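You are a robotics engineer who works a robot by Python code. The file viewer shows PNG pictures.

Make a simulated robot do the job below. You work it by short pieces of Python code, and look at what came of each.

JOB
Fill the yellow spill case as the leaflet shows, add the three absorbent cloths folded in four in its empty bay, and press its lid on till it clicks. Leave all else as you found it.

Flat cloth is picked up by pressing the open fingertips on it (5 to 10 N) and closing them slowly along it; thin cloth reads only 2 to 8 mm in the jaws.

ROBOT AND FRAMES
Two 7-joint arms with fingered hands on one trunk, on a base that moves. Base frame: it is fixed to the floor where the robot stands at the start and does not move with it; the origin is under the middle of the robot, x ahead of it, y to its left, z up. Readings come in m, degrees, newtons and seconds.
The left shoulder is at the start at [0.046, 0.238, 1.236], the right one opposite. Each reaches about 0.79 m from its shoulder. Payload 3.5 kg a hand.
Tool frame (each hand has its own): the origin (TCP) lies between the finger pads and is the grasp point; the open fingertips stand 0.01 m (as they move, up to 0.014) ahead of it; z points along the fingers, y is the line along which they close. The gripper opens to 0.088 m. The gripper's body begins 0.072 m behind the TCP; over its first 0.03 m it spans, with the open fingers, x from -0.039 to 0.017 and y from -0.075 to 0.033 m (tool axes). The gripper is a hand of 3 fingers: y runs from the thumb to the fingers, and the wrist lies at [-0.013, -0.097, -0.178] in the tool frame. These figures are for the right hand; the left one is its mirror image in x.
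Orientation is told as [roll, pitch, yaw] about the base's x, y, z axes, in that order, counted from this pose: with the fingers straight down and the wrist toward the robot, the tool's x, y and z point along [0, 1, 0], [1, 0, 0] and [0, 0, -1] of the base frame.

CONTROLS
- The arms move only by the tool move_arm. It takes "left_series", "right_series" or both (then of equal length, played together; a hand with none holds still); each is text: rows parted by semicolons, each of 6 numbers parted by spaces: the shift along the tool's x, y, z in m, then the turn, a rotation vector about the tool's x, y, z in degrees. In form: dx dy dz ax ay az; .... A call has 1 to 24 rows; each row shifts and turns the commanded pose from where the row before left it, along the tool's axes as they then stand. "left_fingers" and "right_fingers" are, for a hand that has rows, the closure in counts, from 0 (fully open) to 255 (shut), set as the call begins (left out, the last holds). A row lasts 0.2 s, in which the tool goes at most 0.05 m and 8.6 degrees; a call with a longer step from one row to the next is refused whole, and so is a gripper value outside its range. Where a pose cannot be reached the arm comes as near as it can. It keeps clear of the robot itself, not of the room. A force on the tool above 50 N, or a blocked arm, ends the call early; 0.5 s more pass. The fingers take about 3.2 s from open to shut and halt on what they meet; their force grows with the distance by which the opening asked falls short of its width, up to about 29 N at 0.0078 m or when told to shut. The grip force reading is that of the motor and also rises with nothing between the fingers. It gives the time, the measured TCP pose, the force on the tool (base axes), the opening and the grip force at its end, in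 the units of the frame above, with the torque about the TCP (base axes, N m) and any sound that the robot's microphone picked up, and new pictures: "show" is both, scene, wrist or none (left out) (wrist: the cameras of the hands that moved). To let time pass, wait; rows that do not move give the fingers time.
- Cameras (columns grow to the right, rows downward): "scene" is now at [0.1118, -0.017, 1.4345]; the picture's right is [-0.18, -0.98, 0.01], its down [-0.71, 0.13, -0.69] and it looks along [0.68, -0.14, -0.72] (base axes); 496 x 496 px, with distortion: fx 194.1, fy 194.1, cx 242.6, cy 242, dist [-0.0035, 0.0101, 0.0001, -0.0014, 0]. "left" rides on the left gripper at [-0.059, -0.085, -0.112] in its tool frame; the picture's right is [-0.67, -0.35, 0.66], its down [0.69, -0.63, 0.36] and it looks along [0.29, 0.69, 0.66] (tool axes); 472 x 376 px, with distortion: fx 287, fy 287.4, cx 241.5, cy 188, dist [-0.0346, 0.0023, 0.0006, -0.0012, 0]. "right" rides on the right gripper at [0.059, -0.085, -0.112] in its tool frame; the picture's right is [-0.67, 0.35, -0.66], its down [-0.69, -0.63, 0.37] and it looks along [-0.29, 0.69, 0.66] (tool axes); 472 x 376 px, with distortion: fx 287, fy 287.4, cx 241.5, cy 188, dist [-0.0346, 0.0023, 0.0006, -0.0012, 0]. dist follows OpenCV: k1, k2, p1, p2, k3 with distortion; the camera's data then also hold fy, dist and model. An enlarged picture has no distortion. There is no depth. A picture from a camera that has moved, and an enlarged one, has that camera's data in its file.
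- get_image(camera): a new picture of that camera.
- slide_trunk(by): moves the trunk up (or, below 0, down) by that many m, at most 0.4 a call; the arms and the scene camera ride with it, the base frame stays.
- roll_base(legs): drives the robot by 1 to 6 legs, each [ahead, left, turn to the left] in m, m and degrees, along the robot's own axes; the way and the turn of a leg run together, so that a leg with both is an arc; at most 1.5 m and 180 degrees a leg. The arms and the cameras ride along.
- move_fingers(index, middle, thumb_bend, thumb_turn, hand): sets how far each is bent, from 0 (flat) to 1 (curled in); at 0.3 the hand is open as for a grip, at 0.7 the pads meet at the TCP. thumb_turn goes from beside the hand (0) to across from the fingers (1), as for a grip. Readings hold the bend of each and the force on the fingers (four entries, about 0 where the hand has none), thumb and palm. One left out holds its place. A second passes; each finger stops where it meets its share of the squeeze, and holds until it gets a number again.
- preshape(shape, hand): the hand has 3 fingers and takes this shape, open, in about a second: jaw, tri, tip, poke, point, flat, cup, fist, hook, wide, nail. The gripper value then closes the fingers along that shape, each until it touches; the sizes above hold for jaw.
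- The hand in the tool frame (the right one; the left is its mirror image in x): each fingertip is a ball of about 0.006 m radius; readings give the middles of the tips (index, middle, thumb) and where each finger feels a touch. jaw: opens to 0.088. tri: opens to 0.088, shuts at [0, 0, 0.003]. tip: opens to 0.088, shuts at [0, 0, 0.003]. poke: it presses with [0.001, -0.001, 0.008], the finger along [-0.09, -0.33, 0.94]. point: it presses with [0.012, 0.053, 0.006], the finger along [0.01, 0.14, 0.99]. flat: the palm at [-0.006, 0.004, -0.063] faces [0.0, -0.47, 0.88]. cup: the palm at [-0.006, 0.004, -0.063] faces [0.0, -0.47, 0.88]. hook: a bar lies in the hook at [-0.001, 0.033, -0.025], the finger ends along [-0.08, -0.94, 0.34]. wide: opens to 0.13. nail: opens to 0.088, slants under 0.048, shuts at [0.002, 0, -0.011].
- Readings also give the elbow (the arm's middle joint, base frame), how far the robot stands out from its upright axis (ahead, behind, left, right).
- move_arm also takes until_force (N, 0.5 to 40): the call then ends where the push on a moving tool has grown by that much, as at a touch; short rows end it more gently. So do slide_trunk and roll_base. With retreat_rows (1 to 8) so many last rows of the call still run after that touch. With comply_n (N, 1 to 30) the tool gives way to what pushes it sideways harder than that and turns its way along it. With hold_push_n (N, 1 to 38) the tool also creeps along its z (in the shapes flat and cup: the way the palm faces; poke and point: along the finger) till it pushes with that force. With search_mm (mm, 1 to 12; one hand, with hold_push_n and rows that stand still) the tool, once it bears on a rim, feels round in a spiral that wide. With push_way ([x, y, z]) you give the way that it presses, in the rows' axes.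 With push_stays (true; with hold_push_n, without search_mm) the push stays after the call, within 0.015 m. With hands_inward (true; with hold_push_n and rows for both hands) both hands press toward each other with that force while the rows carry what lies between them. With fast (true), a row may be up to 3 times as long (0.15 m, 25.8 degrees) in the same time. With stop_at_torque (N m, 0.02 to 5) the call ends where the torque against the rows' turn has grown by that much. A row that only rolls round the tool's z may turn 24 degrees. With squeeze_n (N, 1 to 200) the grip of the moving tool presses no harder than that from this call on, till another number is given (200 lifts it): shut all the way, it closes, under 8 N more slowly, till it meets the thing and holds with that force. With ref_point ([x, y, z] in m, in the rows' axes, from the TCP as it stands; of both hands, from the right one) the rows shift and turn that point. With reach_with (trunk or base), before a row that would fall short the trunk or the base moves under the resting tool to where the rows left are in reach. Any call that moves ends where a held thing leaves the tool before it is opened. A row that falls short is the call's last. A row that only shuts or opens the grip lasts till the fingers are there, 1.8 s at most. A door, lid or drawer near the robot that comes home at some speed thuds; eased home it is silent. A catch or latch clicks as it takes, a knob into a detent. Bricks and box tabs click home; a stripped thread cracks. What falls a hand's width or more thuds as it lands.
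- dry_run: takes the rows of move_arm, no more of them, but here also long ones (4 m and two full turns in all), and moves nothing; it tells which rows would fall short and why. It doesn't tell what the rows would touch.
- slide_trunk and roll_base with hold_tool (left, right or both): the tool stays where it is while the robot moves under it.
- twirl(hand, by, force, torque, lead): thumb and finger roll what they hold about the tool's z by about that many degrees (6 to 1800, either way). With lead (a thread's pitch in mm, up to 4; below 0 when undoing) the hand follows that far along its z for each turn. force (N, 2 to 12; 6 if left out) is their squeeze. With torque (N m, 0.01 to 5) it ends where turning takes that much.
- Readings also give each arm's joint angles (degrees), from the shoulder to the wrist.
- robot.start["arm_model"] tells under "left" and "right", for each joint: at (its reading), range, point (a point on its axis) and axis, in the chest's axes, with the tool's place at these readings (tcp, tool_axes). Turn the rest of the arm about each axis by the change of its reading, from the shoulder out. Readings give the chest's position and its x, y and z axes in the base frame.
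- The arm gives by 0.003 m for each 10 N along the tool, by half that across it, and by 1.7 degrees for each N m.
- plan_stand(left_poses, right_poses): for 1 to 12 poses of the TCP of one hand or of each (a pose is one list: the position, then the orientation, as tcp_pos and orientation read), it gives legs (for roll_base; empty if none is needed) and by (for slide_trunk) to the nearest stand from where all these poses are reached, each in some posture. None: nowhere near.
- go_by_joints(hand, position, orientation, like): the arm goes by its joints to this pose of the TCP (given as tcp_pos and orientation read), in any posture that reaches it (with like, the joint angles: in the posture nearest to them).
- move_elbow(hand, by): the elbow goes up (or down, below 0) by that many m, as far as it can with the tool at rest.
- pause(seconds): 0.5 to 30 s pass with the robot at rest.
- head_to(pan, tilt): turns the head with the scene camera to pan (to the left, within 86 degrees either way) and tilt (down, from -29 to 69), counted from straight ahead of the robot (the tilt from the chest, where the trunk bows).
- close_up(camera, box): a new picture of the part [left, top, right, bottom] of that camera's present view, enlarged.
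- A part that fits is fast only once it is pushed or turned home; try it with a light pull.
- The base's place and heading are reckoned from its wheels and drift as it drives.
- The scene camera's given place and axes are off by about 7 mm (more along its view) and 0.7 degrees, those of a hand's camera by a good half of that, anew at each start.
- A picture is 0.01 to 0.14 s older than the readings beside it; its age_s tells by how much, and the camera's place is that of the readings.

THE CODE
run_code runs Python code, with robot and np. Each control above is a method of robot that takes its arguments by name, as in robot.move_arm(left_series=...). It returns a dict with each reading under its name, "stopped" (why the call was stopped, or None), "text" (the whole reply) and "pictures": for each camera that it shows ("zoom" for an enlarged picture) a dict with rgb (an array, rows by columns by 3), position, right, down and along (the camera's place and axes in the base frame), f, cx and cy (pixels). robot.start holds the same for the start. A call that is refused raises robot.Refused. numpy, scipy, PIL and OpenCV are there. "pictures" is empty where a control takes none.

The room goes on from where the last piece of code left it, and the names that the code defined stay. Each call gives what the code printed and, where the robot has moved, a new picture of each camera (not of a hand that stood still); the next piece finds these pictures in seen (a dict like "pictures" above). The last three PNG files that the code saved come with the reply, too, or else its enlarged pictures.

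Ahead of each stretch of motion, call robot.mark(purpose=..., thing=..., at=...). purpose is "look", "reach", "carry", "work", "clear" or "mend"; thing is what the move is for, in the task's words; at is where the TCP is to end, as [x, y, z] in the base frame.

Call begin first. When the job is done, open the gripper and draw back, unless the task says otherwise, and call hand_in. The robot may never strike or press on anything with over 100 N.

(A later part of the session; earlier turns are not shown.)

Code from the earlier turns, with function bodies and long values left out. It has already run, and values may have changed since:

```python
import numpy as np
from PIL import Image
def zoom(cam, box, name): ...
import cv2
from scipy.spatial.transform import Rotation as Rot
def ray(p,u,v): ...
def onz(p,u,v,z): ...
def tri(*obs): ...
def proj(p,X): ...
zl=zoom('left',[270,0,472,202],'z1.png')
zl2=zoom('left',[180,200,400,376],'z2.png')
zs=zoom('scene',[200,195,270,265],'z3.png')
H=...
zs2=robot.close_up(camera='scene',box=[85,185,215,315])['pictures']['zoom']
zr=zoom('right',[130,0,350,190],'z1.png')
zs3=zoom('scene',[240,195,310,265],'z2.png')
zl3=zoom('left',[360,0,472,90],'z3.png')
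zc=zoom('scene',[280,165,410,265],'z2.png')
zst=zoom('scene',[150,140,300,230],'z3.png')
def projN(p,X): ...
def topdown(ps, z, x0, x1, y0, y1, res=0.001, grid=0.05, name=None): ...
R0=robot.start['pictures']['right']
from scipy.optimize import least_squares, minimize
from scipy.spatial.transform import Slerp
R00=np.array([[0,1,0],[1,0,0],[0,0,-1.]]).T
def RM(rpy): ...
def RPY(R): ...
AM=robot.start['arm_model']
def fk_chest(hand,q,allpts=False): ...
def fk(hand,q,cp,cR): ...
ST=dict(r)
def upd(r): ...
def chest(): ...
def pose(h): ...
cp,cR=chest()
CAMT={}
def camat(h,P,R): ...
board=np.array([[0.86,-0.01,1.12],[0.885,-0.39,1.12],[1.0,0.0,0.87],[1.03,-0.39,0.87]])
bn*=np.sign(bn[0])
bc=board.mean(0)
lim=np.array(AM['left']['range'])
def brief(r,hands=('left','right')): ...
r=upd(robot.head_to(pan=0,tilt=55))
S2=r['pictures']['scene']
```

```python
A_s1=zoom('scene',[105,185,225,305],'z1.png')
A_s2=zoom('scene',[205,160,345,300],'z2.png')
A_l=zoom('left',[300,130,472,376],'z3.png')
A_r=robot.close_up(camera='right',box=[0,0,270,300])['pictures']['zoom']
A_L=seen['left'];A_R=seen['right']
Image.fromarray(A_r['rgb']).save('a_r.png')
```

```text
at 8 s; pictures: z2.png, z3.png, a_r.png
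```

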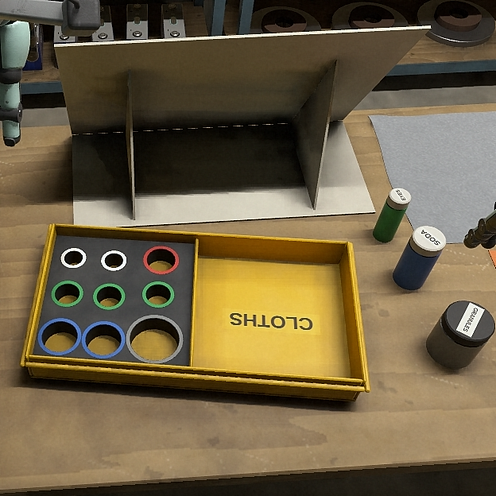

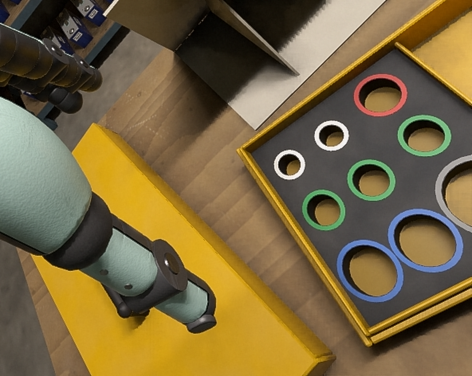

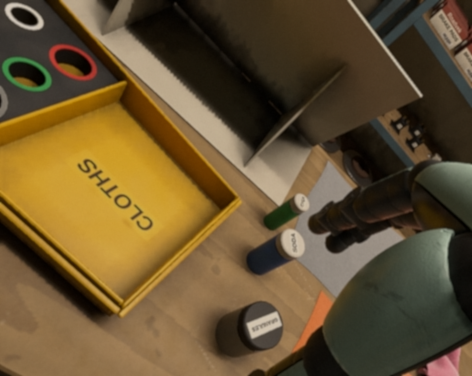

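```python
board=[]
for o in [((A_s2,55,44),(A_L,244,138)),((A_s2,430,26),(A_r,422,97)),((A_s2,72,134),(A_l,174,52)),((A_s2,343,120),(A_r,313,147))]:
    X,e=tri(*o); print(X,e); board.append(X)
board=np.array(board)
print('red',tri((A_l,381,95),(A_r,73,62)),tri((A_l,381,95),(A_r,73,62),(A_s2,161,259)))
print('g3',tri((A_l,424,135),(A_r,27,74)),tri((A_l,424,135),(A_r,27,74),(A_s2,158,294)))
print('w2',tri((A_l,331,135),(A_r,23,16)),tri((A_l,331,135),(A_r,23,16),(A_s2,114,260)))

def dense_path(P0,R0,wps,blend=0.04):
    # wps: list of (P,R); returns densely sampled poses with rounded corners
    Ps=[np.array(P0,float)]+[np.array(w[0],float) for w in wps]; Rs=[R0]+[w[1] for w in wps]
    L=[0]
    for i in range(1,len(Ps)):
        d=np.linalg.norm(Ps[i]-Ps[i-1]); a=np.degrees(Rot.from_matrix(Rs[i-1].T@Rs[i]).magnitude())
        L.append(L[-1]+max(d,a*0.05/8.6,1e-5))
    L=np.array(L); sl=Slerp(L,Rot.from_matrix(np.array(Rs))); Ps=np.array(Ps)
    s=np.linspace(0,L[-1],400)
    P=np.stack([np.interp(s,L,Ps[:,k]) for k in range(3)],1); Q=sl(s)
    rv=(Q[0].inv()*Q)
    for i in range(1,len(Ps)-1):
        b=min(blend,(L[i]-L[i-1])*0.5,(L[i+1]-L[i])*0.5)
        if b<1e-4: continue
        m=(s>L[i]-b)&(s<L[i]+b); t=((s[m]-(L[i]-b))/(2*b))[:,None]
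        a=np.array([np.interp(L[i]-b,L,Ps[:,k]) for k in range(3)]); c=np.array([np.interp(L[i]+b,L,Ps[:,k]) for k in range(3)])
        P[m]=(1-t)**2*a+2*t*(1-t)*Ps[i]+t*t*c
    return s,P,Q
def sample_path(P0,R0,wps,v=0.04,n=None,blend=0.04,ease=True):
    s,P,Q=dense_path(P0,R0,wps,blend); T=s[-1]
    def prof(n):
        w=np.ones(n)
        if ease:
            for i,f in enumerate((0.45,0.8)):
                if n>2*i+2: w[i]=min(w[i],f)
            for i,f in enumerate((0.3,0.6,0.85)):
                if n>2*i+2: w[n-1-i]=min(w[n-1-i],f)
        return w/w.sum()
    if n is None:
        n=1
        while prof(n).max()*T>v: n+=1
    u=np.cumsum(prof(n))*T; u[-1]=T; u=np.minimum(u,T)
    Pn=np.stack([np.interp(u,s,P[:,k]) for k in range(3)],1); Rn=Slerp(s,Q)(u).as_matrix()
    return list(zip(Pn,Rn))
def rows_of(P0,R0,poses):
    out=[];P,R=P0,R0
    for Pn,Rn in poses:
        d=R.T@(Pn-P); a=np.degrees(Rot.from_matrix(R.T@Rn).as_rotvec())
        out.append('%.5f %.5f %.5f %.3f %.3f %.3f'%(*d,*a)); P,R=Pn,Rn
    return out
def W(P,o): 
    o=np.array(o,float)
    return (np.array(P,float), RM(o) if o.shape==(3,) else o)
def plan(h,wps,**k):
    P0,R0=pose(h); return rows_of(P0,R0,sample_path(P0,R0,wps,**k))
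def dry(h,wps,**k):
    rows=plan(h,wps,**k)
    if len(rows)>24: k=dict(k);k['n']=24; rows=plan(h,wps,**k)
    r=robot.dry_run(**{h+'_series':'; '.join(rows)}); print(len(rows),'rows',r['text']); return r
def go(h,wps,v=0.04,n=None,blend=0.04,ease=True,fingers=None,still=0,quiet=False,**kw):
    rows=plan(h,wps,v=v,n=n,blend=blend,ease=ease)+['0 0 0 0 0 0']*still
    while rows:
        k=len(rows) if len(rows)<=24 else min(24,(len(rows)+1)//2)
        a={h+'_series':'; '.join(rows[:k])}; rows=rows[k:]
        if fingers is not None: a[h+'_fingers']=int(fingers)
        a.update(kw); r=upd(robot.move_arm(**a))
        if r['stopped']: break
    if not quiet: brief(r,(h,))
    return r
bn=np.cross(board[1]-board[0],board[2]-board[0]); bn/=np.linalg.norm(bn); bn*=np.sign(bn[0]); bc=board.mean(0); print(bn)
cp,cR=chest(); q0=np.array(ST['left_joint angles'])
def cost(q):
    P,Rt,pts=fk('left',q,cp,cR); c=camat('left',P,Rt); d=c['position']-bc; D=np.linalg.norm(d)
    u,v=projN(c,board)
    ub=np.interp(v,[0,140,180,250,330,376],[0,150,250,250,330,330])
    pen=(np.maximum(0,ub-u)**2+np.maximum(0,u-462)**2+np.maximum(0,10-v)**2+np.maximum(0,v-366)**2).sum()*1e-4
    return -np.degrees(np.arcsin(d@bn/D))/10+pen+100*max(0,1.22-P[2])**2+4e-5*((q-q0)**2).sum()
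lb=lim[:,0]+8; lb[3]=26
s=minimize(cost,q0,bounds=list(zip(lb,lim[:,1]-8)))
P,Rt,pts=fk('left',s.x,cp,cR); c=camat('left',P,Rt); d=c['position']-bc
print(s.x.round(),P,RPY(Rt),c['position'],np.degrees(np.arcsin(d@bn/np.linalg.norm(d))),np.linalg.norm(d),np.array(projN(c,board)).round())
PL=(P,Rt)
_=dry('left',[PL])
```

```text
[ 0.756  -0.0257  1.2154] [0.0083, 0.0083]
[ 0.8779 -0.3958  1.1417] [0.0034, 0.0034]
[1.0822 0.0168 0.8143] [0.0129, 0.0129]
[ 0.9648 -0.374   0.9429] [0.0005, 0.0005]
red (array([ 0.7845, -0.1107,  0.8943]), [0.0011, 0.0011]) (array([ 0.7775, -0.1181,  0.896 ]), [0.01, 0.0061, 0.0153])
g3 (array([ 0.7334, -0.1071,  0.8925]), [0.0022, 0.0022]) (array([ 0.7276, -0.1142,  0.8924]), [0.0097, 0.0068, 0.0152])
w2 (array([ 0.7822, -0.052 ,  0.8953]), [0.0023, 0.0023]) (array([ 0.7743, -0.0604,  0.8983]), [0.011, 0.0054, 0.0153])
[0.7632 0.1252 0.634 ]
[  93.   41.  -34.   30.  109. -108.  114.] [0.8402 0.1493 1.4242] [-43.7252  40.2083  45.1382] [0.8249 0.1844 1.5731] 28.5098404369837 0.6703007957514402 [[298. 481. 277. 405.]
 [367. 366. 183. 294.]]
14 rows every row is in reach
left fingertips at the last pose, as now bent (base frame): [[0.87, 0.174, 1.395], [0.859, 0.176, 1.387], [0.812, 0.122, 1.457]]
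at 8 s; pictures: scene
```

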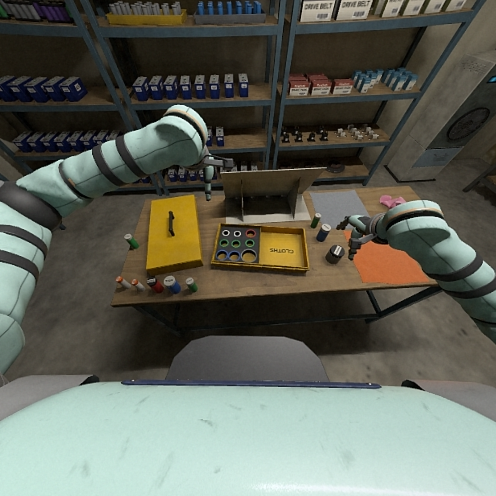

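```python
board=np.array([onz(A_L,244,138,1.135),onz(A_r,422,97,1.135),onz(A_l,174,52,0.87),onz(A_r,313,147,0.87)]); print(board)
bn=np.cross(board[1]-board[0],board[2]-board[0]); bn/=np.linalg.norm(bn); bn*=np.sign(bn[0]); bc=board.mean(0); print(bn)
s=minimize(cost,q0,bounds=list(zip(lb,lim[:,1]-8)))
P,Rt,pts=fk('left',s.x,cp,cR); c=camat('left',P,Rt); d=c['position']-bc
print(s.x.round(),P,RPY(Rt),c['position'],np.degrees(np.arcsin(d@bn/np.linalg.norm(d))),np.linalg.norm(d),np.array(projN(c,board)).round())
PL=(P,Rt)
_=dry('left',[PL])
```

```text
[[ 0.8738  0.0025  1.135 ]
 [ 0.8955 -0.3966  1.135 ]
 [ 1.0355  0.0207  0.87  ]
 [ 1.0794 -0.3888  0.87  ]]
[0.8512 0.0463 0.5227]
[  95.   29.  -39.   27.  103. -103.  131.] [0.8582 0.0395 1.3898] [-37.5355  44.1893  57.9267] [0.8536 0.0738 1.5395] 18.44350338512136 0.6099684412708004 [[243. 444. 260. 391.]
 [228. 371. 162. 251.]]
15 rows every row is in reach
left fingertips at the last pose, as now bent (base frame): [[0.881, 0.068, 1.358], [0.869, 0.069, 1.35], [0.838, 0.009, 1.425]]
at 8 s; pictures: scene
```

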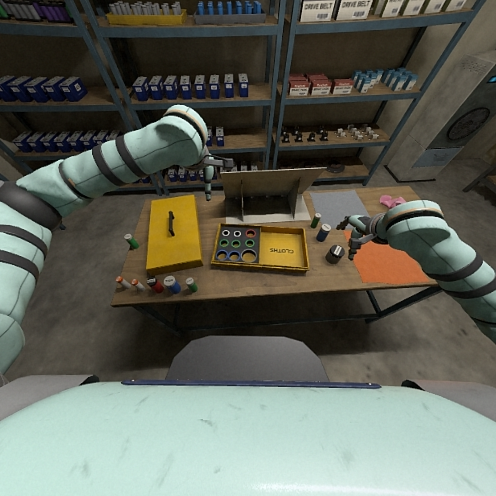

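```python
robot.mark(purpose='look',thing='leaflet',at=list(map(float,PL[0])))
r=go('left',[PL],show='wrist')
B_L=r['pictures']['left']
u,v=projN(B_L,board); print(u,v)
B_l1=zoom('left',[max(0,u.min()-15),max(0,v.min()-15),min(472,u.max()+15),min(376,v.max()+15)],'z1.png')
```

```text
t=11.9 stop=None
 left P=[0.8575, 0.0408, 1.3914] O=[-37.3, 44.1, 57.9] F=[-0.7, -2.1, 0.2] T=[0.4, -0.08, 0.03] open=0.0876 grip=0.1 ff=[0.1, 0.0, 0.1, 0.0, 0.0, 0.0] q=[95.1, 30.6, -41.7, 30.4, 106.0, -103.5, 132.3]
 base=[0.1821, -0.0971, 0.4] chest=[0.1539, -0.1007, 1.3711]
 extra={"left joints allow a turn about the tool's z of": [130.0, 0.0]}
[243.5705 444.4982 260.3291 392.0165] [228.2673 370.1339 162.8468 250.8168]
at 12 s; pictures: scene, left, z1.png
```

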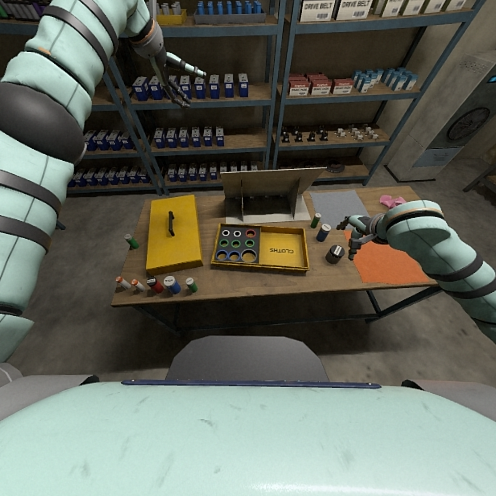

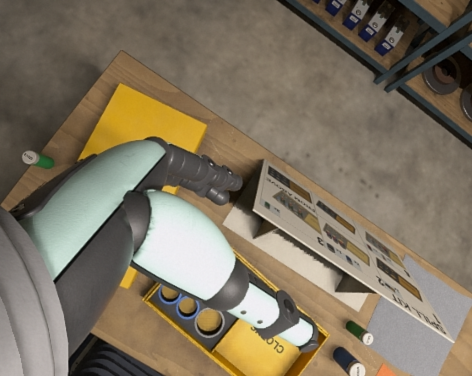

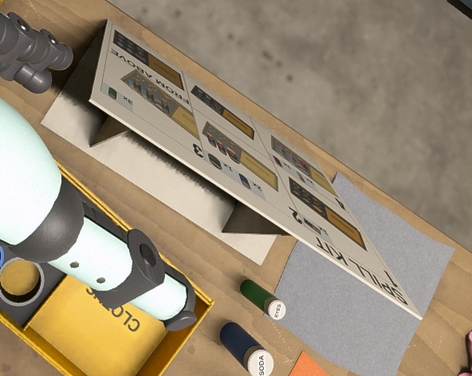

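```python
def px_to(pfrom,u,v,pto):
    o,d=ray(pfrom,u,v); return proj(pto,o+d)
cor={'TLs':(90,100),'TRs':(421,318),'BLs':(108,19),'BRs':(334,177)}
TL=onz(B_l1,*cor['TLs'],1.135);TR=onz(B_l1,*cor['TRs'],1.135);BL=onz(B_l1,*cor['BLs'],0.87);BR=onz(B_l1,*cor['BRs'],0.87)
print(TL,TR,BL,BR)
tiles=[]
for (a,b) in [(245,150),(245,195),(295,180),(295,225),(335,210),(335,250),(375,245),(375,285),(393,290)]:
    tiles.append(robot.close_up(camera='left',box=[a,b,a+78.6,b+62.6])['pictures']['zoom'])
Wd,Hd=1500,1100
s_,t_=np.meshgrid(np.linspace(-0.02,1.02,Wd),np.linspace(-0.02,1.02,Hd))
Pp=((1-t_)*(1-s_))[...,None]*TR+((1-t_)*s_)[...,None]*TL+(t_*(1-s_))[...,None]*BR+(t_*s_)[...,None]*BL
acc=np.zeros((Hd,Wd,3));wt=np.zeros((Hd,Wd))
for p,w0 in [(B_l1,1e-3)]+[(t,1) for t in tiles]:
    u,v=projN(p,Pp); im=cv2.remap(np.ascontiguousarray(p['rgb']),u.astype(np.float32),v.astype(np.float32),cv2.INTER_CUBIC)
    w=np.clip(np.minimum(np.minimum(u,471-u),np.minimum(v,375-v)),0,30)*w0
    acc+=im*w[...,None]; wt+=w
leaf=(acc/np.maximum(wt,1e-9)[...,None]).clip(0,255).astype(np.uint8)
Image.fromarray(leaf).save('leaf.png')
```

```text
[0.9034 0.008  1.135 ] [ 0.9409 -0.3845  1.135 ] [1.05   0.0191 0.87  ] [ 1.0871 -0.4254  0.87  ]
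at 12 s; pictures: leaf.png
```

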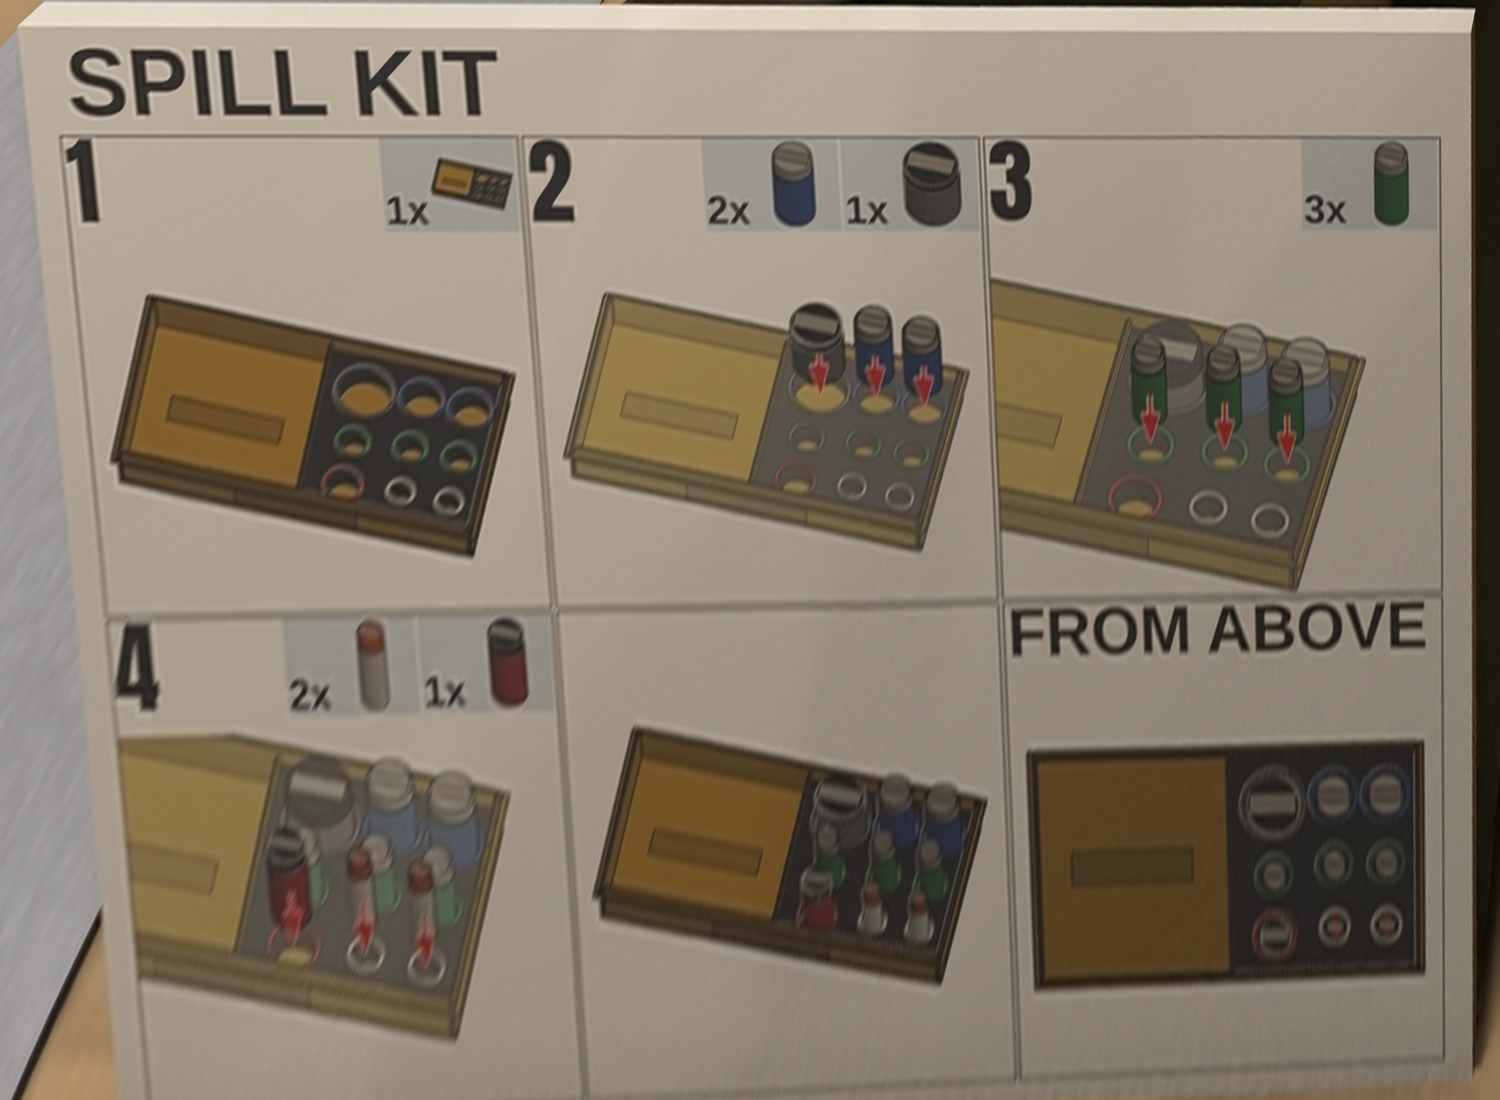

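```python
def zq(cam,cx,cy,k=6):
    w,h=(496,496) if cam=='scene' else (472,376)
    bw,bh=w/k,h/k
    l=min(max(0,cx-bw/2),w-bw); t=min(max(0,cy-bh/2),h-bh)
    return robot.close_up(camera=cam,box=[l,t,l+bw,t+bh])['pictures']['zoom']
def show(ps,name,scale=1,cols=None,ticks=True):
    ims=[]
    for p in ps:
        im=np.ascontiguousarray(p['rgb'] if isinstance(p,dict) else p).copy()
        if scale!=1: im=cv2.resize(im,None,fx=scale,fy=scale,interpolation=cv2.INTER_CUBIC)
        ims.append(im)
    cols=cols or len(ims); h=max(i.shape[0] for i in ims); w=max(i.shape[1] for i in ims)
    cw=int(np.ceil(w/100)*100); ch=int(np.ceil(h/100)*100)
    out=np.zeros((ch*int(np.ceil(len(ims)/cols)),cw*cols,3),np.uint8)
    for k,im in enumerate(ims): out[(k//cols)*ch:(k//cols)*ch+im.shape[0],(k%cols)*cw:(k%cols)*cw+im.shape[1]]=im
    Image.fromarray(out).save(name)
Bs=[zq('scene',245,245),zq('scene',305,235),zq('scene',150,262),zq('scene',185,230),zq('scene',345,235),zq('scene',175,85)]
Bl=[zq('left',180,305,5),zq('left',345,345,5),zq('left',45,160,5),zq('left',160,100,3.5),zq('left',230,210,5),zq('left',420,320,3.5)]
Br=[zq('right',45,45,4),zq('right',215,185,4),zq('right',190,255,4),zq('right',90,190,2.5)]
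show(Bs,'z1.png',cols=3);show(Bl,'z2.png',cols=3);show(Br,'z3.png',cols=2)
B_state=dict(ST)
```

```text
at 12 s; pictures: z1.png, z2.png, z3.png
```

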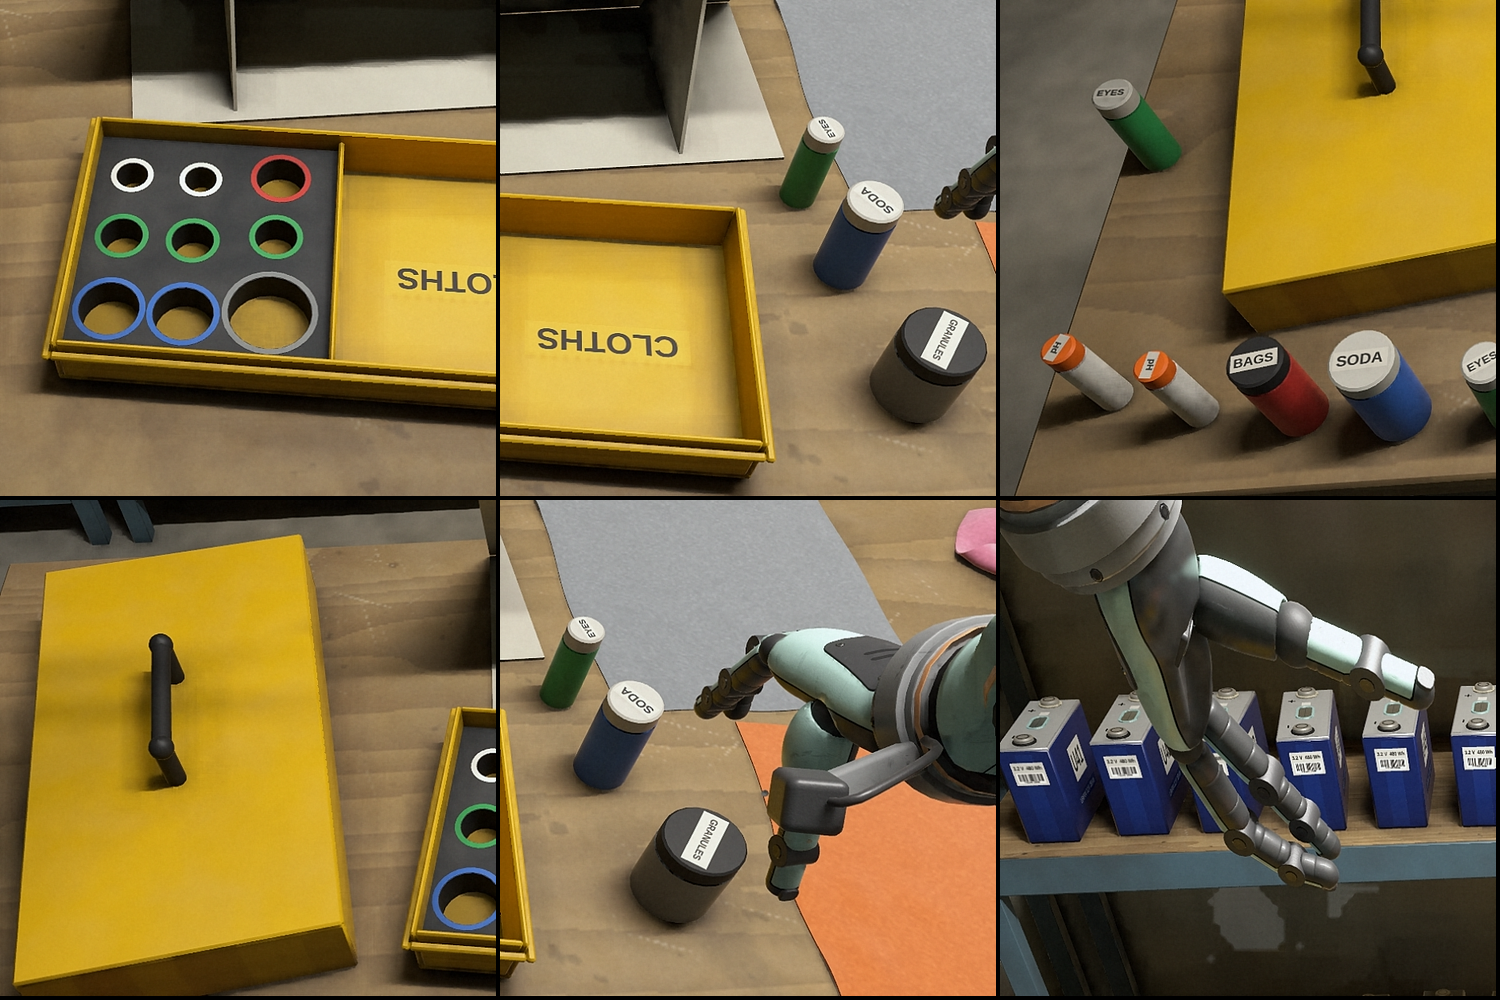

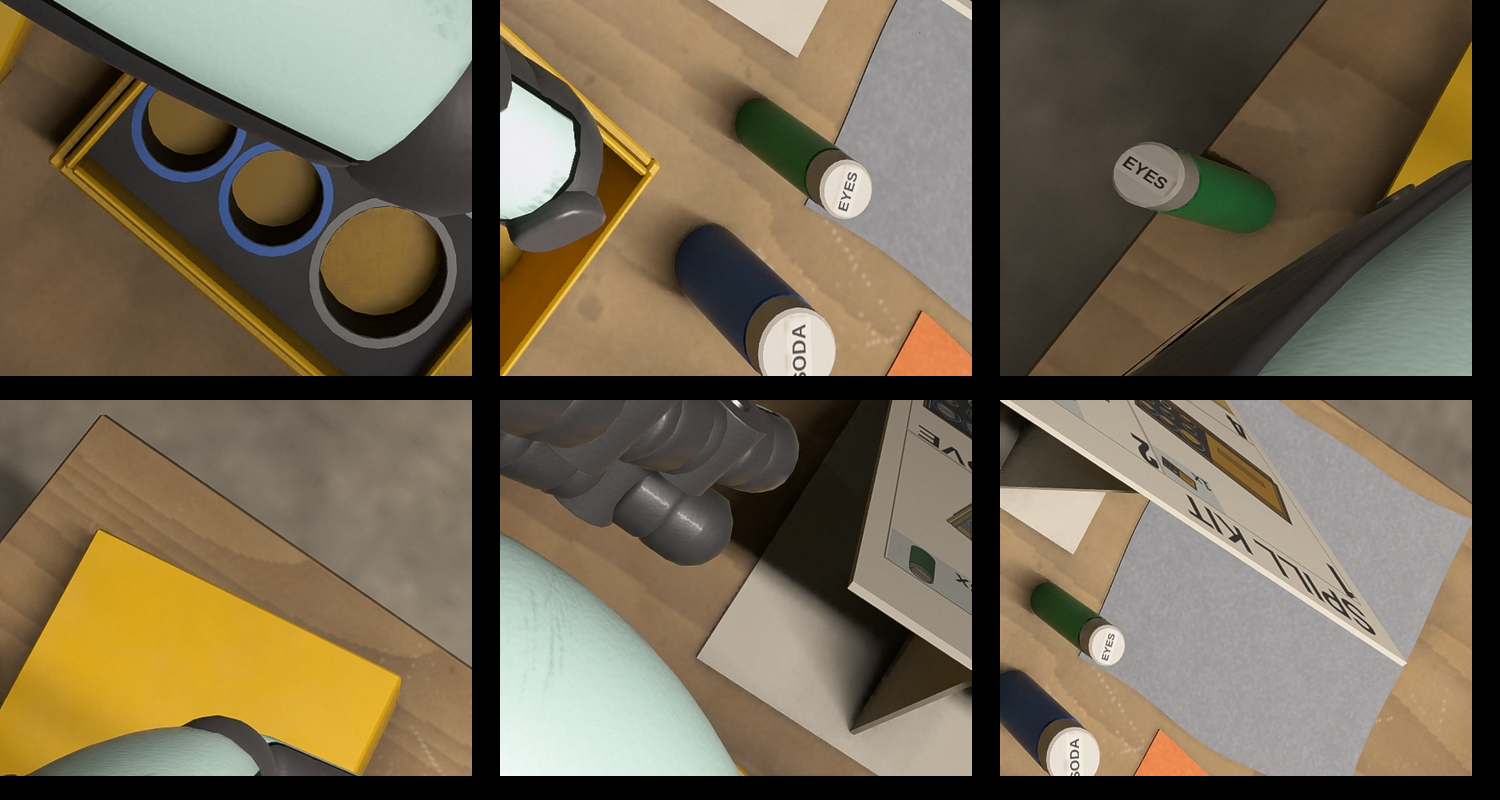

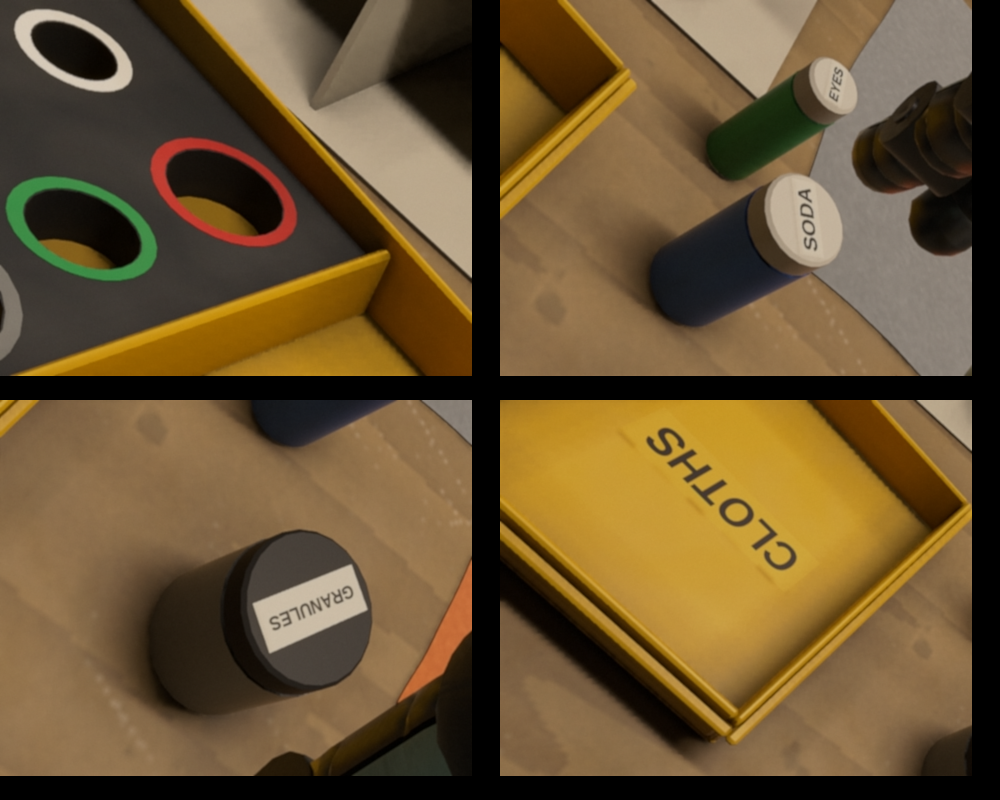

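```python
OBS=[]  # (pic,cam,stand,name,u,v,sigma_px)
def ob(p,cam,stand,sig=1.5,**pts):
    for k,(u,v) in pts.items(): OBS.append((p,cam,stand,k,float(u),float(v),sig))
ob(Bs[0],'scene','A',w1=(132,175),w2=(200.5,179),red=(281,178),g1=(121,236),g2=(192.5,240.5),g3=(276,236),b1=(109,308),b2=(183,313.5),grey=(270,312),supL=(236,109),divfar=(342,143))
ob(Bs[1],'scene','A',eyesR=(324.5,130),sodaR=(375,202),gran=(443.5,340.5),plateNR=(283,158),supR=(181,152))
ob(Bs[2],'scene','A',eyes3=(111,93),pH1=(55,347),pH2=(151,364),bags=(253,358),sodaL=(361,358))
ob(Bs[3],'scene','A',lidFL=(47,73),lidFR=(301,35),tabFL=(10,63),lidNR=(343,422),lidNL=(15,482))
ob(Bs[4],'scene','A',orFL=(212,222))
ob(A_s2,'scene','A',bTR=(430,26),bTL=(55,44))
ob(Bl[0],'left','A',b2=(276,199),grey=(383,271),b1=(189,126))
ob(Bl[1],'left','A',eyesR=(346,189),sodaR=(297,348),plateNR=(297,57),orFL=(421,310))
ob(Bl[2],'left','A',eyes3=(149,174))
ob(Bl[3],'left','A',lidFL=(98,130),lidFR=(401,277),tabFL=(103,15))
ob(Bl[4],'left','A',supL=(352,332),bTL=(349,186),plateNL=(198,257))
ob(Bl[5],'left','A',bTR=(406,264))
ob(A_l,'left','A',sig=1.0,w1=(289.5,165),w2=(331,135),red=(381,95),g1=(323.5,210),g2=(371,180),g3=(424,135),b1=(370,271),b2=(425,240.5),supL=(298,73),plateNL=(256,128),lidFR=(94,123),divfar=(396,44))
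ob(A_L,'left','A',sig=1.0,bTL=(244,138))
ob(Br[0],'right','A',w2=(73,50),red=(224,191.5),g3=(81.5,228.5),supL=(313,107),divfar=(387,253))
ob(Br[1],'right','A',eyesR=(333,86),sodaR=(304,220.5),plateNR=(272,96))
ob(Br[2],'right','A',gran=(310,208))
ob(A_r,'right','A',sig=1.0,bTR=(422,97),supR=(246,165))
# start stand
ob(zs,'scene','0',**{k:v[0] for k,v in H.items()})
ob(zl,'left','0',sig=1.0,**{k:v[1] for k,v in H.items()})
ob(zs3,'scene','0',divfar=(55,130),plateNR=(370,69),supR=(259,76))
ob(zl3,'left','0',divfar=(61,43),g3=(113.5,229))
ob(zr,'right','0',sig=1.0,divfar=(245,43),g3=(155,20),eyesR=(453,226))
ob(zs2,'scene','0',eyes1=(380,299),bags=(217,323),pH2=(137,339),pH1=(65,339),sodaL=(295,308),lidNR=(412,229),lidNL=(183,292))
ob(zl2,'left','0',sig=1.0,eyes1=(339,125),bags=(144,288),pH2=(74,348))
ob(zc,'scene','0',eyesR=(71,176),sodaR=(109,206),gran=(167,271),orFL=(163,226))
ob(S2,'scene','A',sig=0.7,eyes1=(189.5,281))
FIX={}
def fixpt(name,X,s=0.002): FIX[name]=(np.array(X),s)
Pl,Rl=pose('left');Pr,Rr=pose('right')
tl=np.array(ST['left_fingertips']);tr_=np.array(ST['right_fingertips'])
fixpt('Lthumb',Pl+Rl@tl[2]);fixpt('Rthumb',Pr+Rr@tr_[2]);fixpt('Rindex',Pr+Rr@tr_[0]);fixpt('Lindex',Pl+Rl@tl[0])
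ob(Bs[5],'scene','A',sig=4,Lthumb=(420,189),Lindex=(324,374))
ob(Bs[4],'scene','A',sig=4,Rthumb=(283,386),Rindex=(207,207))
CAL={c:np.zeros(6) for c in('scene','left','right')}; STAND={'0':np.zeros(3),'A':np.zeros(3)}; REF='A'; PIV={'0':np.zeros(2),'A':np.array([0.18,-0.1])}
def corr(p,cam,stand=None,cal=None,st=None):
    c=(cal or CAL)[cam]; M=np.array([p['right'],p['down'],p['along']],float).T
    U,_,Vt=np.linalg.svd(M); M=U@Vt
    pos=np.array(p['position'])+M@c[3:]; M=M@Rot.from_rotvec(c[:3]).as_matrix()
    if stand is not None:
        s=(st or STAND)[stand]; Rz=Rot.from_rotvec([0,0,s[2]]).as_matrix(); pv=np.array([*PIV[stand],0])
        pos=Rz@(pos-pv)+pv+np.array([s[0],s[1],0]); M=Rz@M
    q=dict(p); q.update(position=pos,right=M[:,0],down=M[:,1],along=M[:,2]); return q
PTS={}
SAMEZ=[['w1','w2','red','g1','g2','g3','b1','b2','grey'],['eyesR','eyes3','eyes1'],['sodaR','sodaL'],['pH1','pH2'],['lidFL','lidFR','lidNR','lidNL'],['bTR','bTL'],['plateNR','plateNL','supL','supR','tabFL','orFL']]
SZ=[0.0003,0.0003,0.0003,0.0003,0.0005,0.001,0.002]
def BA(verbose=True):
    names=sorted({o[3] for o in OBS}); stands=[s for s in STAND if s!=REF]; cams=['scene','left','right']
    for n in names:
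        if n not in PTS:
            if n in FIX: PTS[n]=FIX[n][0].copy(); continue
            o=[x for x in OBS if x[3]==n][0]; PTS[n]=onz(corr(o[0],o[1],o[2]),o[4],o[5],0.92)
    x0=np.concatenate([CAL[c] for c in cams]+[STAND[s] for s in stands]+[PTS[n] for n in names])
    groups={}
    for i,o in enumerate(OBS): groups.setdefault((id(o[0]),o[1],o[2]),[]).append(i)
    def unpack(x):
        cal={c:x[6*i:6*i+6] for i,c in enumerate(cams)}; st={s:x[18+3*i:21+3*i] for i,s in enumerate(stands)}; st[REF]=np.zeros(3)
        o=18+3*len(stands); return cal,st,{n:x[o+3*i:o+3*i+3] for i,n in enumerate(names)}
    def res(x):
        cal,st,pt=unpack(x); out=np.zeros((len(OBS),2))
        for g in groups.values():
            o=OBS[g[0]]; q=corr(o[0],o[1],o[2],cal,st); u,v=projN(q,np.array([pt[OBS[i][3]] for i in g]))
            for j,i in enumerate(g):
                sg=np.hypot(OBS[i][6],q['f']*0.0008); out[i]=((u[j]-OBS[i][4])/sg,(v[j]-OBS[i][5])/sg)
        e=[out.ravel()]
        for c in cams:
            k=1 if c=='scene' else 0.6
            e+=[cal[c][:3]/np.radians(0.7*k),cal[c][3:]/(np.array([0.007,0.007,0.011])*k)]
        for s in stands: e.append(st[s]/np.array([0.02,0.02,0.03]))
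        for n,(X,s) in FIX.items():
            if n in pt: e.append((pt[n]-X)/s)
        for g,s in zip(SAMEZ,SZ):
            z=np.array([pt[n][2] for n in g if n in pt]); e.append((z-z.mean())/s)
        return np.concatenate(e)
    s=least_squares(res,x0,loss='soft_l1',x_scale=0.01)
    cal,st,pt=unpack(s.x); CAL.update(cal); STAND.update(st); PTS.update(pt)
    cov=np.linalg.pinv(s.jac.T@s.jac); sd=np.sqrt(np.diag(cov)); _,_,sp=unpack(sd)
    rr=res(s.x)[:2*len(OBS)].reshape(-1,2)
    if verbose:
        print('rms',np.sqrt((rr**2).mean()))
        for o,e in zip(OBS,rr):
            if np.linalg.norm(e)>2.2: print('  out',o[1],o[2],o[3],e.round(1))
        for c in cams: print(c,np.degrees(CAL[c][:3]).round(2),(CAL[c][3:]*1000).round(1))
        for k in stands: print(k,(STAND[k][:2]*1000).round(1),np.degrees(STAND[k][2]).round(2))
        for n in names: print(n,PTS[n],(sp[n]*1000).round(1))
BA()
```

```text
rms 0.9838149338333244
  out scene A orFL [10.5 -0.9]
  out right A plateNR [-6.6  1.6]
  out right A supR [-1.   2.2]
  out left 0 grey [-2.2 -0.3]
  out scene A Lindex [ 1.  -2.8]
scene [ 0.48 -0.95 -0.42] [-2.  -4.7 -6.6]
left [ 0.22 -0.16  0.25] [-0.7 -0.3 -6. ]
right [-0.43  0.13 -0.31] [-0.7 -0.4  8.5]
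0 [-0.1 -1.2] 0.24
Lindex [0.8804 0.0712 1.352 ] [2.5 2.6 6.8]
Lthumb [0.839  0.0093 1.426 ] [2.  1.6 1.5]
Rindex [ 0.6175 -0.3629  1.1331] [1.7 1.7 1.9]
Rthumb [ 0.5182 -0.3697  1.1333] [1.9 1.9 1.8]
b1 [0.6743 0.0054 0.8816] [1.8 1.2 2.9]
b2 [ 0.6712 -0.0461  0.8816] [1.7 1.2 2.9]
bTL [0.9052 0.0078 1.1158] [2.1 1.1 2.6]
bTR [ 0.9437 -0.409   1.1158] [2.3 2.2 2.5]
bags [0.5315 0.2413 0.932 ] [2.5 3.1 5. ]
divfar [ 0.8177 -0.1593  0.8916] [2.1 1.4 3. ]
eyes1 [0.5354 0.1053 0.9292] [1.7 1.3 2.9]
eyes3 [0.7301 0.4018 0.9292] [2.2 1.3 2.9]
eyesR [ 0.8617 -0.4154  0.9292] [2.2 2.2 2.9]
g1 [0.7366 0.0019 0.8816] [1.9 1.2 2.9]
g2 [ 0.7331 -0.0499  0.8815] [1.9 1.2 2.9]
g3 [ 0.7373 -0.1102  0.8815] [1.8 1.3 2.9]
gran [ 0.6817 -0.4607  0.9184] [3.9 3.7 5.9]
grey [ 0.6733 -0.1066  0.8815] [1.8 1.4 2.9]
lidFL [0.9663 0.379  0.9085] [2.6 1.6 3.6]
lidFR [1.0163 0.1754 0.9085] [2.6 1.2 3.5]
lidNL [0.5902 0.2875 0.9085] [2.5 1.8 3.6]
lidNR [0.638  0.0831 0.9085] [2.5 1.4 3.6]
orFL [ 0.8368 -0.5465  0.8548] [2.3 3.5 3.6]
pH1 [0.5418 0.3688 0.9229] [2.6 3.1 4.1]
pH2 [0.5328 0.308  0.9229] [2.  2.7 4.1]
plateNL [0.8649 0.0041 0.8544] [2.2 1.4 3.6]
plateNR [ 0.9018 -0.4114  0.8555] [2.4 2.5 3.4]
red [ 0.7906 -0.1137  0.8816] [2.  1.3 2.9]
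sodaL [0.535  0.1771 0.9319] [2.1 1.6 3. ]
sodaR [ 0.79   -0.4347  0.9319] [2.1 2.3 2.9]
supL [ 0.8826 -0.0776  0.8547] [2.1 1.4 3.3]
supR [ 0.9069 -0.3289  0.8546] [3.6 2.4 3.8]
tabFL [1.0408 0.456  0.8535] [3.  2.1 4. ]
w1 [ 0.7927 -0.0018  0.8816] [2.  1.2 2.9]
w2 [ 0.7892 -0.0536  0.8815] [2.  1.2 2.9]
at 12 s; pictures: none, as the robot has not moved
```

```python
OBS=[o for o in OBS if not((o[3]=='orFL' and o[1]=='scene' and o[2]=='A') or (o[3]=='plateNR' and o[1]=='right') or o[3]=='Lindex')]
ob(Bs[4],'scene','A',orFL=(237,222))
BA()
from scipy.ndimage import map_coordinates, gaussian_filter
def radial(p,X,rmax=0.04,nang=72):
    rs=np.arange(0.004,rmax,0.0001); th=np.linspace(0,2*np.pi,nang,endpoint=False)
    P=np.stack([X[0]+rs[None]*np.cos(th)[:,None],X[1]+rs[None]*np.sin(th)[:,None],np.full((nang,len(rs)),X[2])],-1)
    u,v=projN(p,P); im=p['rgb'].astype(float)
    I=np.stack([map_coordinates(im[...,c],[v,u],order=1,mode='nearest') for c in range(3)],-1)
    G=np.linalg.norm(gaussian_filter(I,(0,2,0),order=(0,1,0)),axis=-1)
    return rs,th,G
from scipy.signal import find_peaks
def peaks(p,X):
    rs,th,G=radial(p,X); g=np.median(G,0); i,_=find_peaks(g,prominence=0.2*g.max()); return (rs[i]*2000).round(1)
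for n in ['w1','w2','red','g1','g2','g3','b1','b2','grey']: print(n,peaks(corr(Bs[0],'scene','A'),PTS[n]),peaks(corr(A_l,'left','A'),PTS[n]))
for n,p,c in [('eyesR',Bs[1],'scene'),('sodaR',Bs[1],'scene'),('gran',Bs[1],'scene'),('gran',Br[2],'right'),('sodaL',Bs[2],'scene'),('bags',Bs[2],'scene'),('pH1',Bs[2],'scene'),('pH2',Bs[2],'scene'),('eyes3',Bl[2],'left')]: print(n,peaks(corr(p,c,'A'),PTS[n]))
_=topdown([corr(S2,'scene','A')]+[corr(b,'scene','A') for b in Bs[:5]],0.853,0.45,1.15,-0.75,0.5,res=0.001,grid=0.05,name='top.png')
```

```text
rms 0.48073904202518974
  out right A supR [-1.2  2.7]
  out left 0 grey [-2.2 -0.2]
scene [ 0.45 -0.93 -0.4 ] [-2.5 -5.5 -5.6]
left [ 0.17 -0.11  0.26] [-1.2 -0.9 -5.7]
right [-0.32  0.21 -0.34] [-1.2  0.   8.7]
0 [-0.  -0.5] 0.17
Lthumb [0.8389 0.0093 1.4257] [2.  1.6 1.6]
Rindex [ 0.6177 -0.3626  1.1331] [1.8 1.6 1.8]
Rthumb [ 0.5185 -0.3693  1.1333] [1.8 1.7 1.8]
b1 [0.6745 0.0054 0.8818] [1.8 1.2 3. ]
b2 [ 0.6714 -0.0461  0.8817] [1.7 1.3 2.9]
bTL [0.9052 0.008  1.116 ] [2.1 1.1 2.7]
bTR [ 0.9435 -0.4087  1.1162] [2.3 2.3 2.6]
bags [0.5318 0.2407 0.9332] [2.5 3.1 5.1]
divfar [ 0.8177 -0.1593  0.8918] [2.1 1.5 3. ]
eyes1 [0.5358 0.1054 0.9297] [1.7 1.3 3. ]
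eyes3 [0.7305 0.4011 0.9297] [2.3 1.3 3. ]
eyesR [ 0.8615 -0.4151  0.9297] [2.2 2.3 3. ]
g1 [0.7367 0.0019 0.8817] [1.9 1.2 3. ]
g2 [ 0.7332 -0.0499  0.8817] [1.9 1.3 3. ]
g3 [ 0.7374 -0.1102  0.8817] [1.9 1.3 2.9]
gran [ 0.6833 -0.4615  0.9164] [3.9 3.7 6. ]
grey [ 0.6735 -0.1065  0.8817] [1.8 1.4 2.9]
lidFL [0.9663 0.3785 0.9086] [2.6 1.5 3.6]
lidFR [1.0162 0.1752 0.9085] [2.7 1.2 3.6]
lidNL [0.5908 0.2873 0.9086] [2.5 1.8 3.6]
lidNR [0.6384 0.0831 0.9086] [2.5 1.4 3.6]
orFL [ 0.8369 -0.5501  0.853 ] [2.4 3.3 3.6]
pH1 [0.542  0.3678 0.924 ] [2.6 3.1 4.1]
pH2 [0.5331 0.3073 0.924 ] [2.  2.7 4.1]
plateNL [0.865  0.004  0.8537] [2.2 1.4 3.6]
plateNR [ 0.9014 -0.4122  0.8538] [2.4 2.6 3.4]
red [ 0.7906 -0.1137  0.8817] [2.  1.4 3. ]
sodaL [0.5353 0.1769 0.9325] [2.1 1.6 3. ]
sodaR [ 0.7898 -0.4344  0.9325] [2.1 2.3 3. ]
supL [ 0.8826 -0.0776  0.8548] [2.2 1.4 3.3]
supR [ 0.9075 -0.3291  0.8537] [3.6 2.4 3.8]
tabFL [1.0411 0.4557 0.8528] [3.  2.  3.9]
w1 [ 0.7927 -0.0018  0.8817] [2.1 1.2 3. ]
w2 [ 0.7892 -0.0536  0.8817] [2.  1.3 3. ]
w1 [23.4 32.2] [24.2 31.6]
w2 [24.  32.2] [24.4 31.4]
red [37.2 46. ] [37.6 43.6]
g1 [30.4 39. ] [31.2 40.4]
g2 [30.8 38.8] [31.2 38. ]
g3 [31.  39.4] [31.2 38. ]
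b1 [43.2 49.8 52.2] [40.6 43.6 49.4 53. ]
b2 [42.8 51.8] [43.4 49.6]
grey [59.  65.8 68. ] [59.8 68.6]
eyesR [27.]
sodaR [10.8 39.2]
gran [19.  50.2 54.8]
gran [18.  51.4 54.2]
sodaL [ 8.8 38. ]
bags [ 9.8 14. ]
pH1 [ 8.4 17.8 21.2]
pH2 [ 8.6 17.8]
eyes3 [26.8]
at 12 s; pictures: top.png
```

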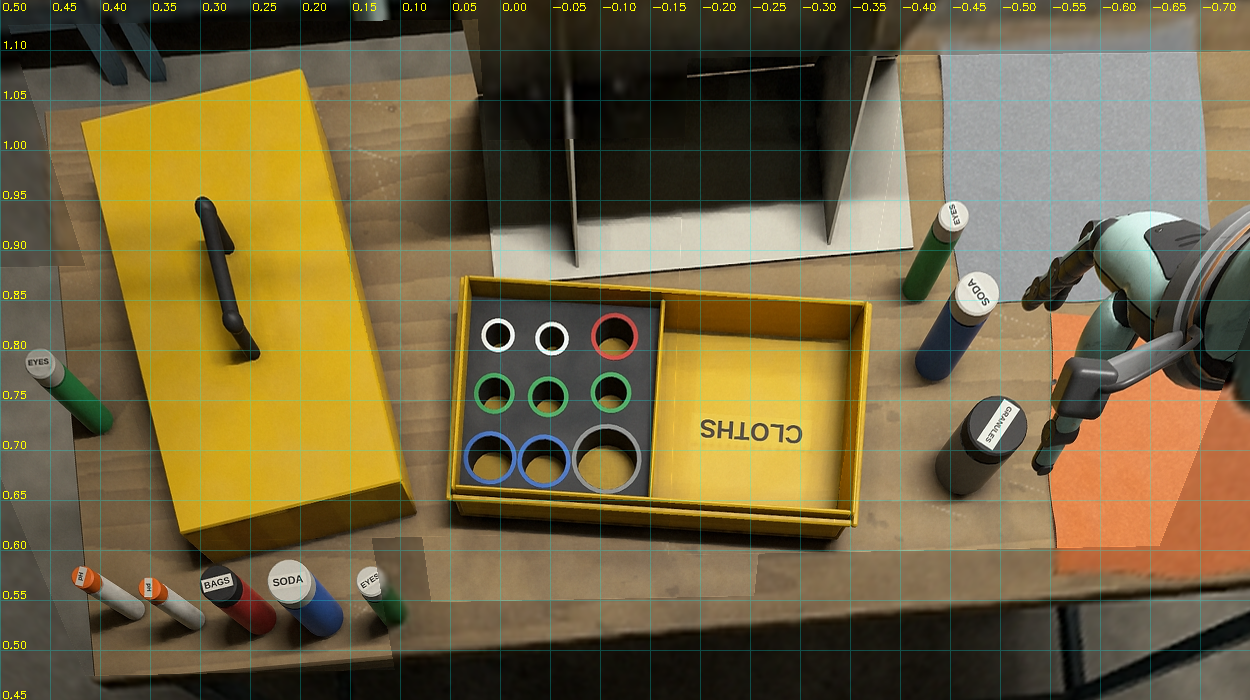

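```python
def cnt(w): return int(round(np.clip(255*(1-w/0.088),0,255)))
def go2(wl,wr,v=0.04,n=None,blend=0.04,ease=True,fl=None,fr=None,still=0,quiet=False,dryrun=False,**kw):
    if n is None: n=max(len(plan('left',wl,v=v,blend=blend,ease=ease)),len(plan('right',wr,v=v,blend=blend,ease=ease)))
    L=plan('left',wl,n=n,blend=blend,ease=ease)+['0 0 0 0 0 0']*still; Rr=plan('right',wr,n=n,blend=blend,ease=ease)+['0 0 0 0 0 0']*still
    if dryrun:
        if len(L)>24: L=plan('left',wl,n=24,blend=blend);Rr=plan('right',wr,n=24,blend=blend)
        r=robot.dry_run(left_series='; '.join(L),right_series='; '.join(Rr)); print(n,r['text']); return r
    while L:
        k=len(L) if len(L)<=24 else min(24,(len(L)+1)//2)
        a=dict(left_series='; '.join(L[:k]),right_series='; '.join(Rr[:k])); L=L[k:]; Rr=Rr[k:]
        if fl is not None: a['left_fingers']=int(fl)
        if fr is not None: a['right_fingers']=int(fr)
        a.update(kw); r=upd(robot.move_arm(**a))
        if r['stopped']: break
    if not quiet: brief(r)
    return r
def mark(purpose,thing,at): robot.mark(purpose=purpose,thing=thing,at=[float(x) for x in at])
pg=PTS['gran']; ps=PTS['sodaL']
mark('reach','grey GRANULES jar and blue SODA bottle',[pg[0],pg[1],0.902])
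r=upd(robot.slide_trunk(by=-0.14)); brief(r)
wl=[W([ps[0],ps[1],0.975],[0,0,0])]; wr=[W([pg[0],pg[1],0.965],[0,0,5])]
go2(wl,wr,dryrun=True);
```

```text
t=14.1 stop=None
 left P=[0.8564, 0.0405, 1.2531] O=[-37.4, 44.3, 57.9] F=[-0.4, -2.2, 2.3] T=[0.62, 0.02, 0.05] open=0.0876 grip=0.1 ff=[0.1, 0.0, 0.1, 0.0, 0.1, 0.0] q=[90.7, 31.4, -23.8, 45.1, 97.5, -116.5, 144.1]
 right P=[0.5683, -0.3679, 0.9952] O=[0.1, -0.1, 0.6] F=[-0.2, -0.3, 0.1] T=[0.0, -0.09, 0.09] open=0.0876 grip=0.1 ff=[0.1, 0.0, 0.1, 0.0, 0.1, 0.1] q=[22.9, 74.5, -26.5, 139.2, 70.2, -92.6, 90.5]
 base=[0.1821, -0.0971, 0.4] chest=[0.172, -0.1006, 1.23]
16 every row is in reach
left fingertips at the last pose, as now bent (base frame): [[0.586, 0.171, 0.97], [0.587, 0.185, 0.969], [0.487, 0.176, 0.971]]
right fingertips at the last pose, as now bent (base frame): [[0.731, -0.452, 0.964], [0.734, -0.466, 0.963], [0.633, -0.466, 0.965]]
at 14 s; pictures: scene, right, left
```

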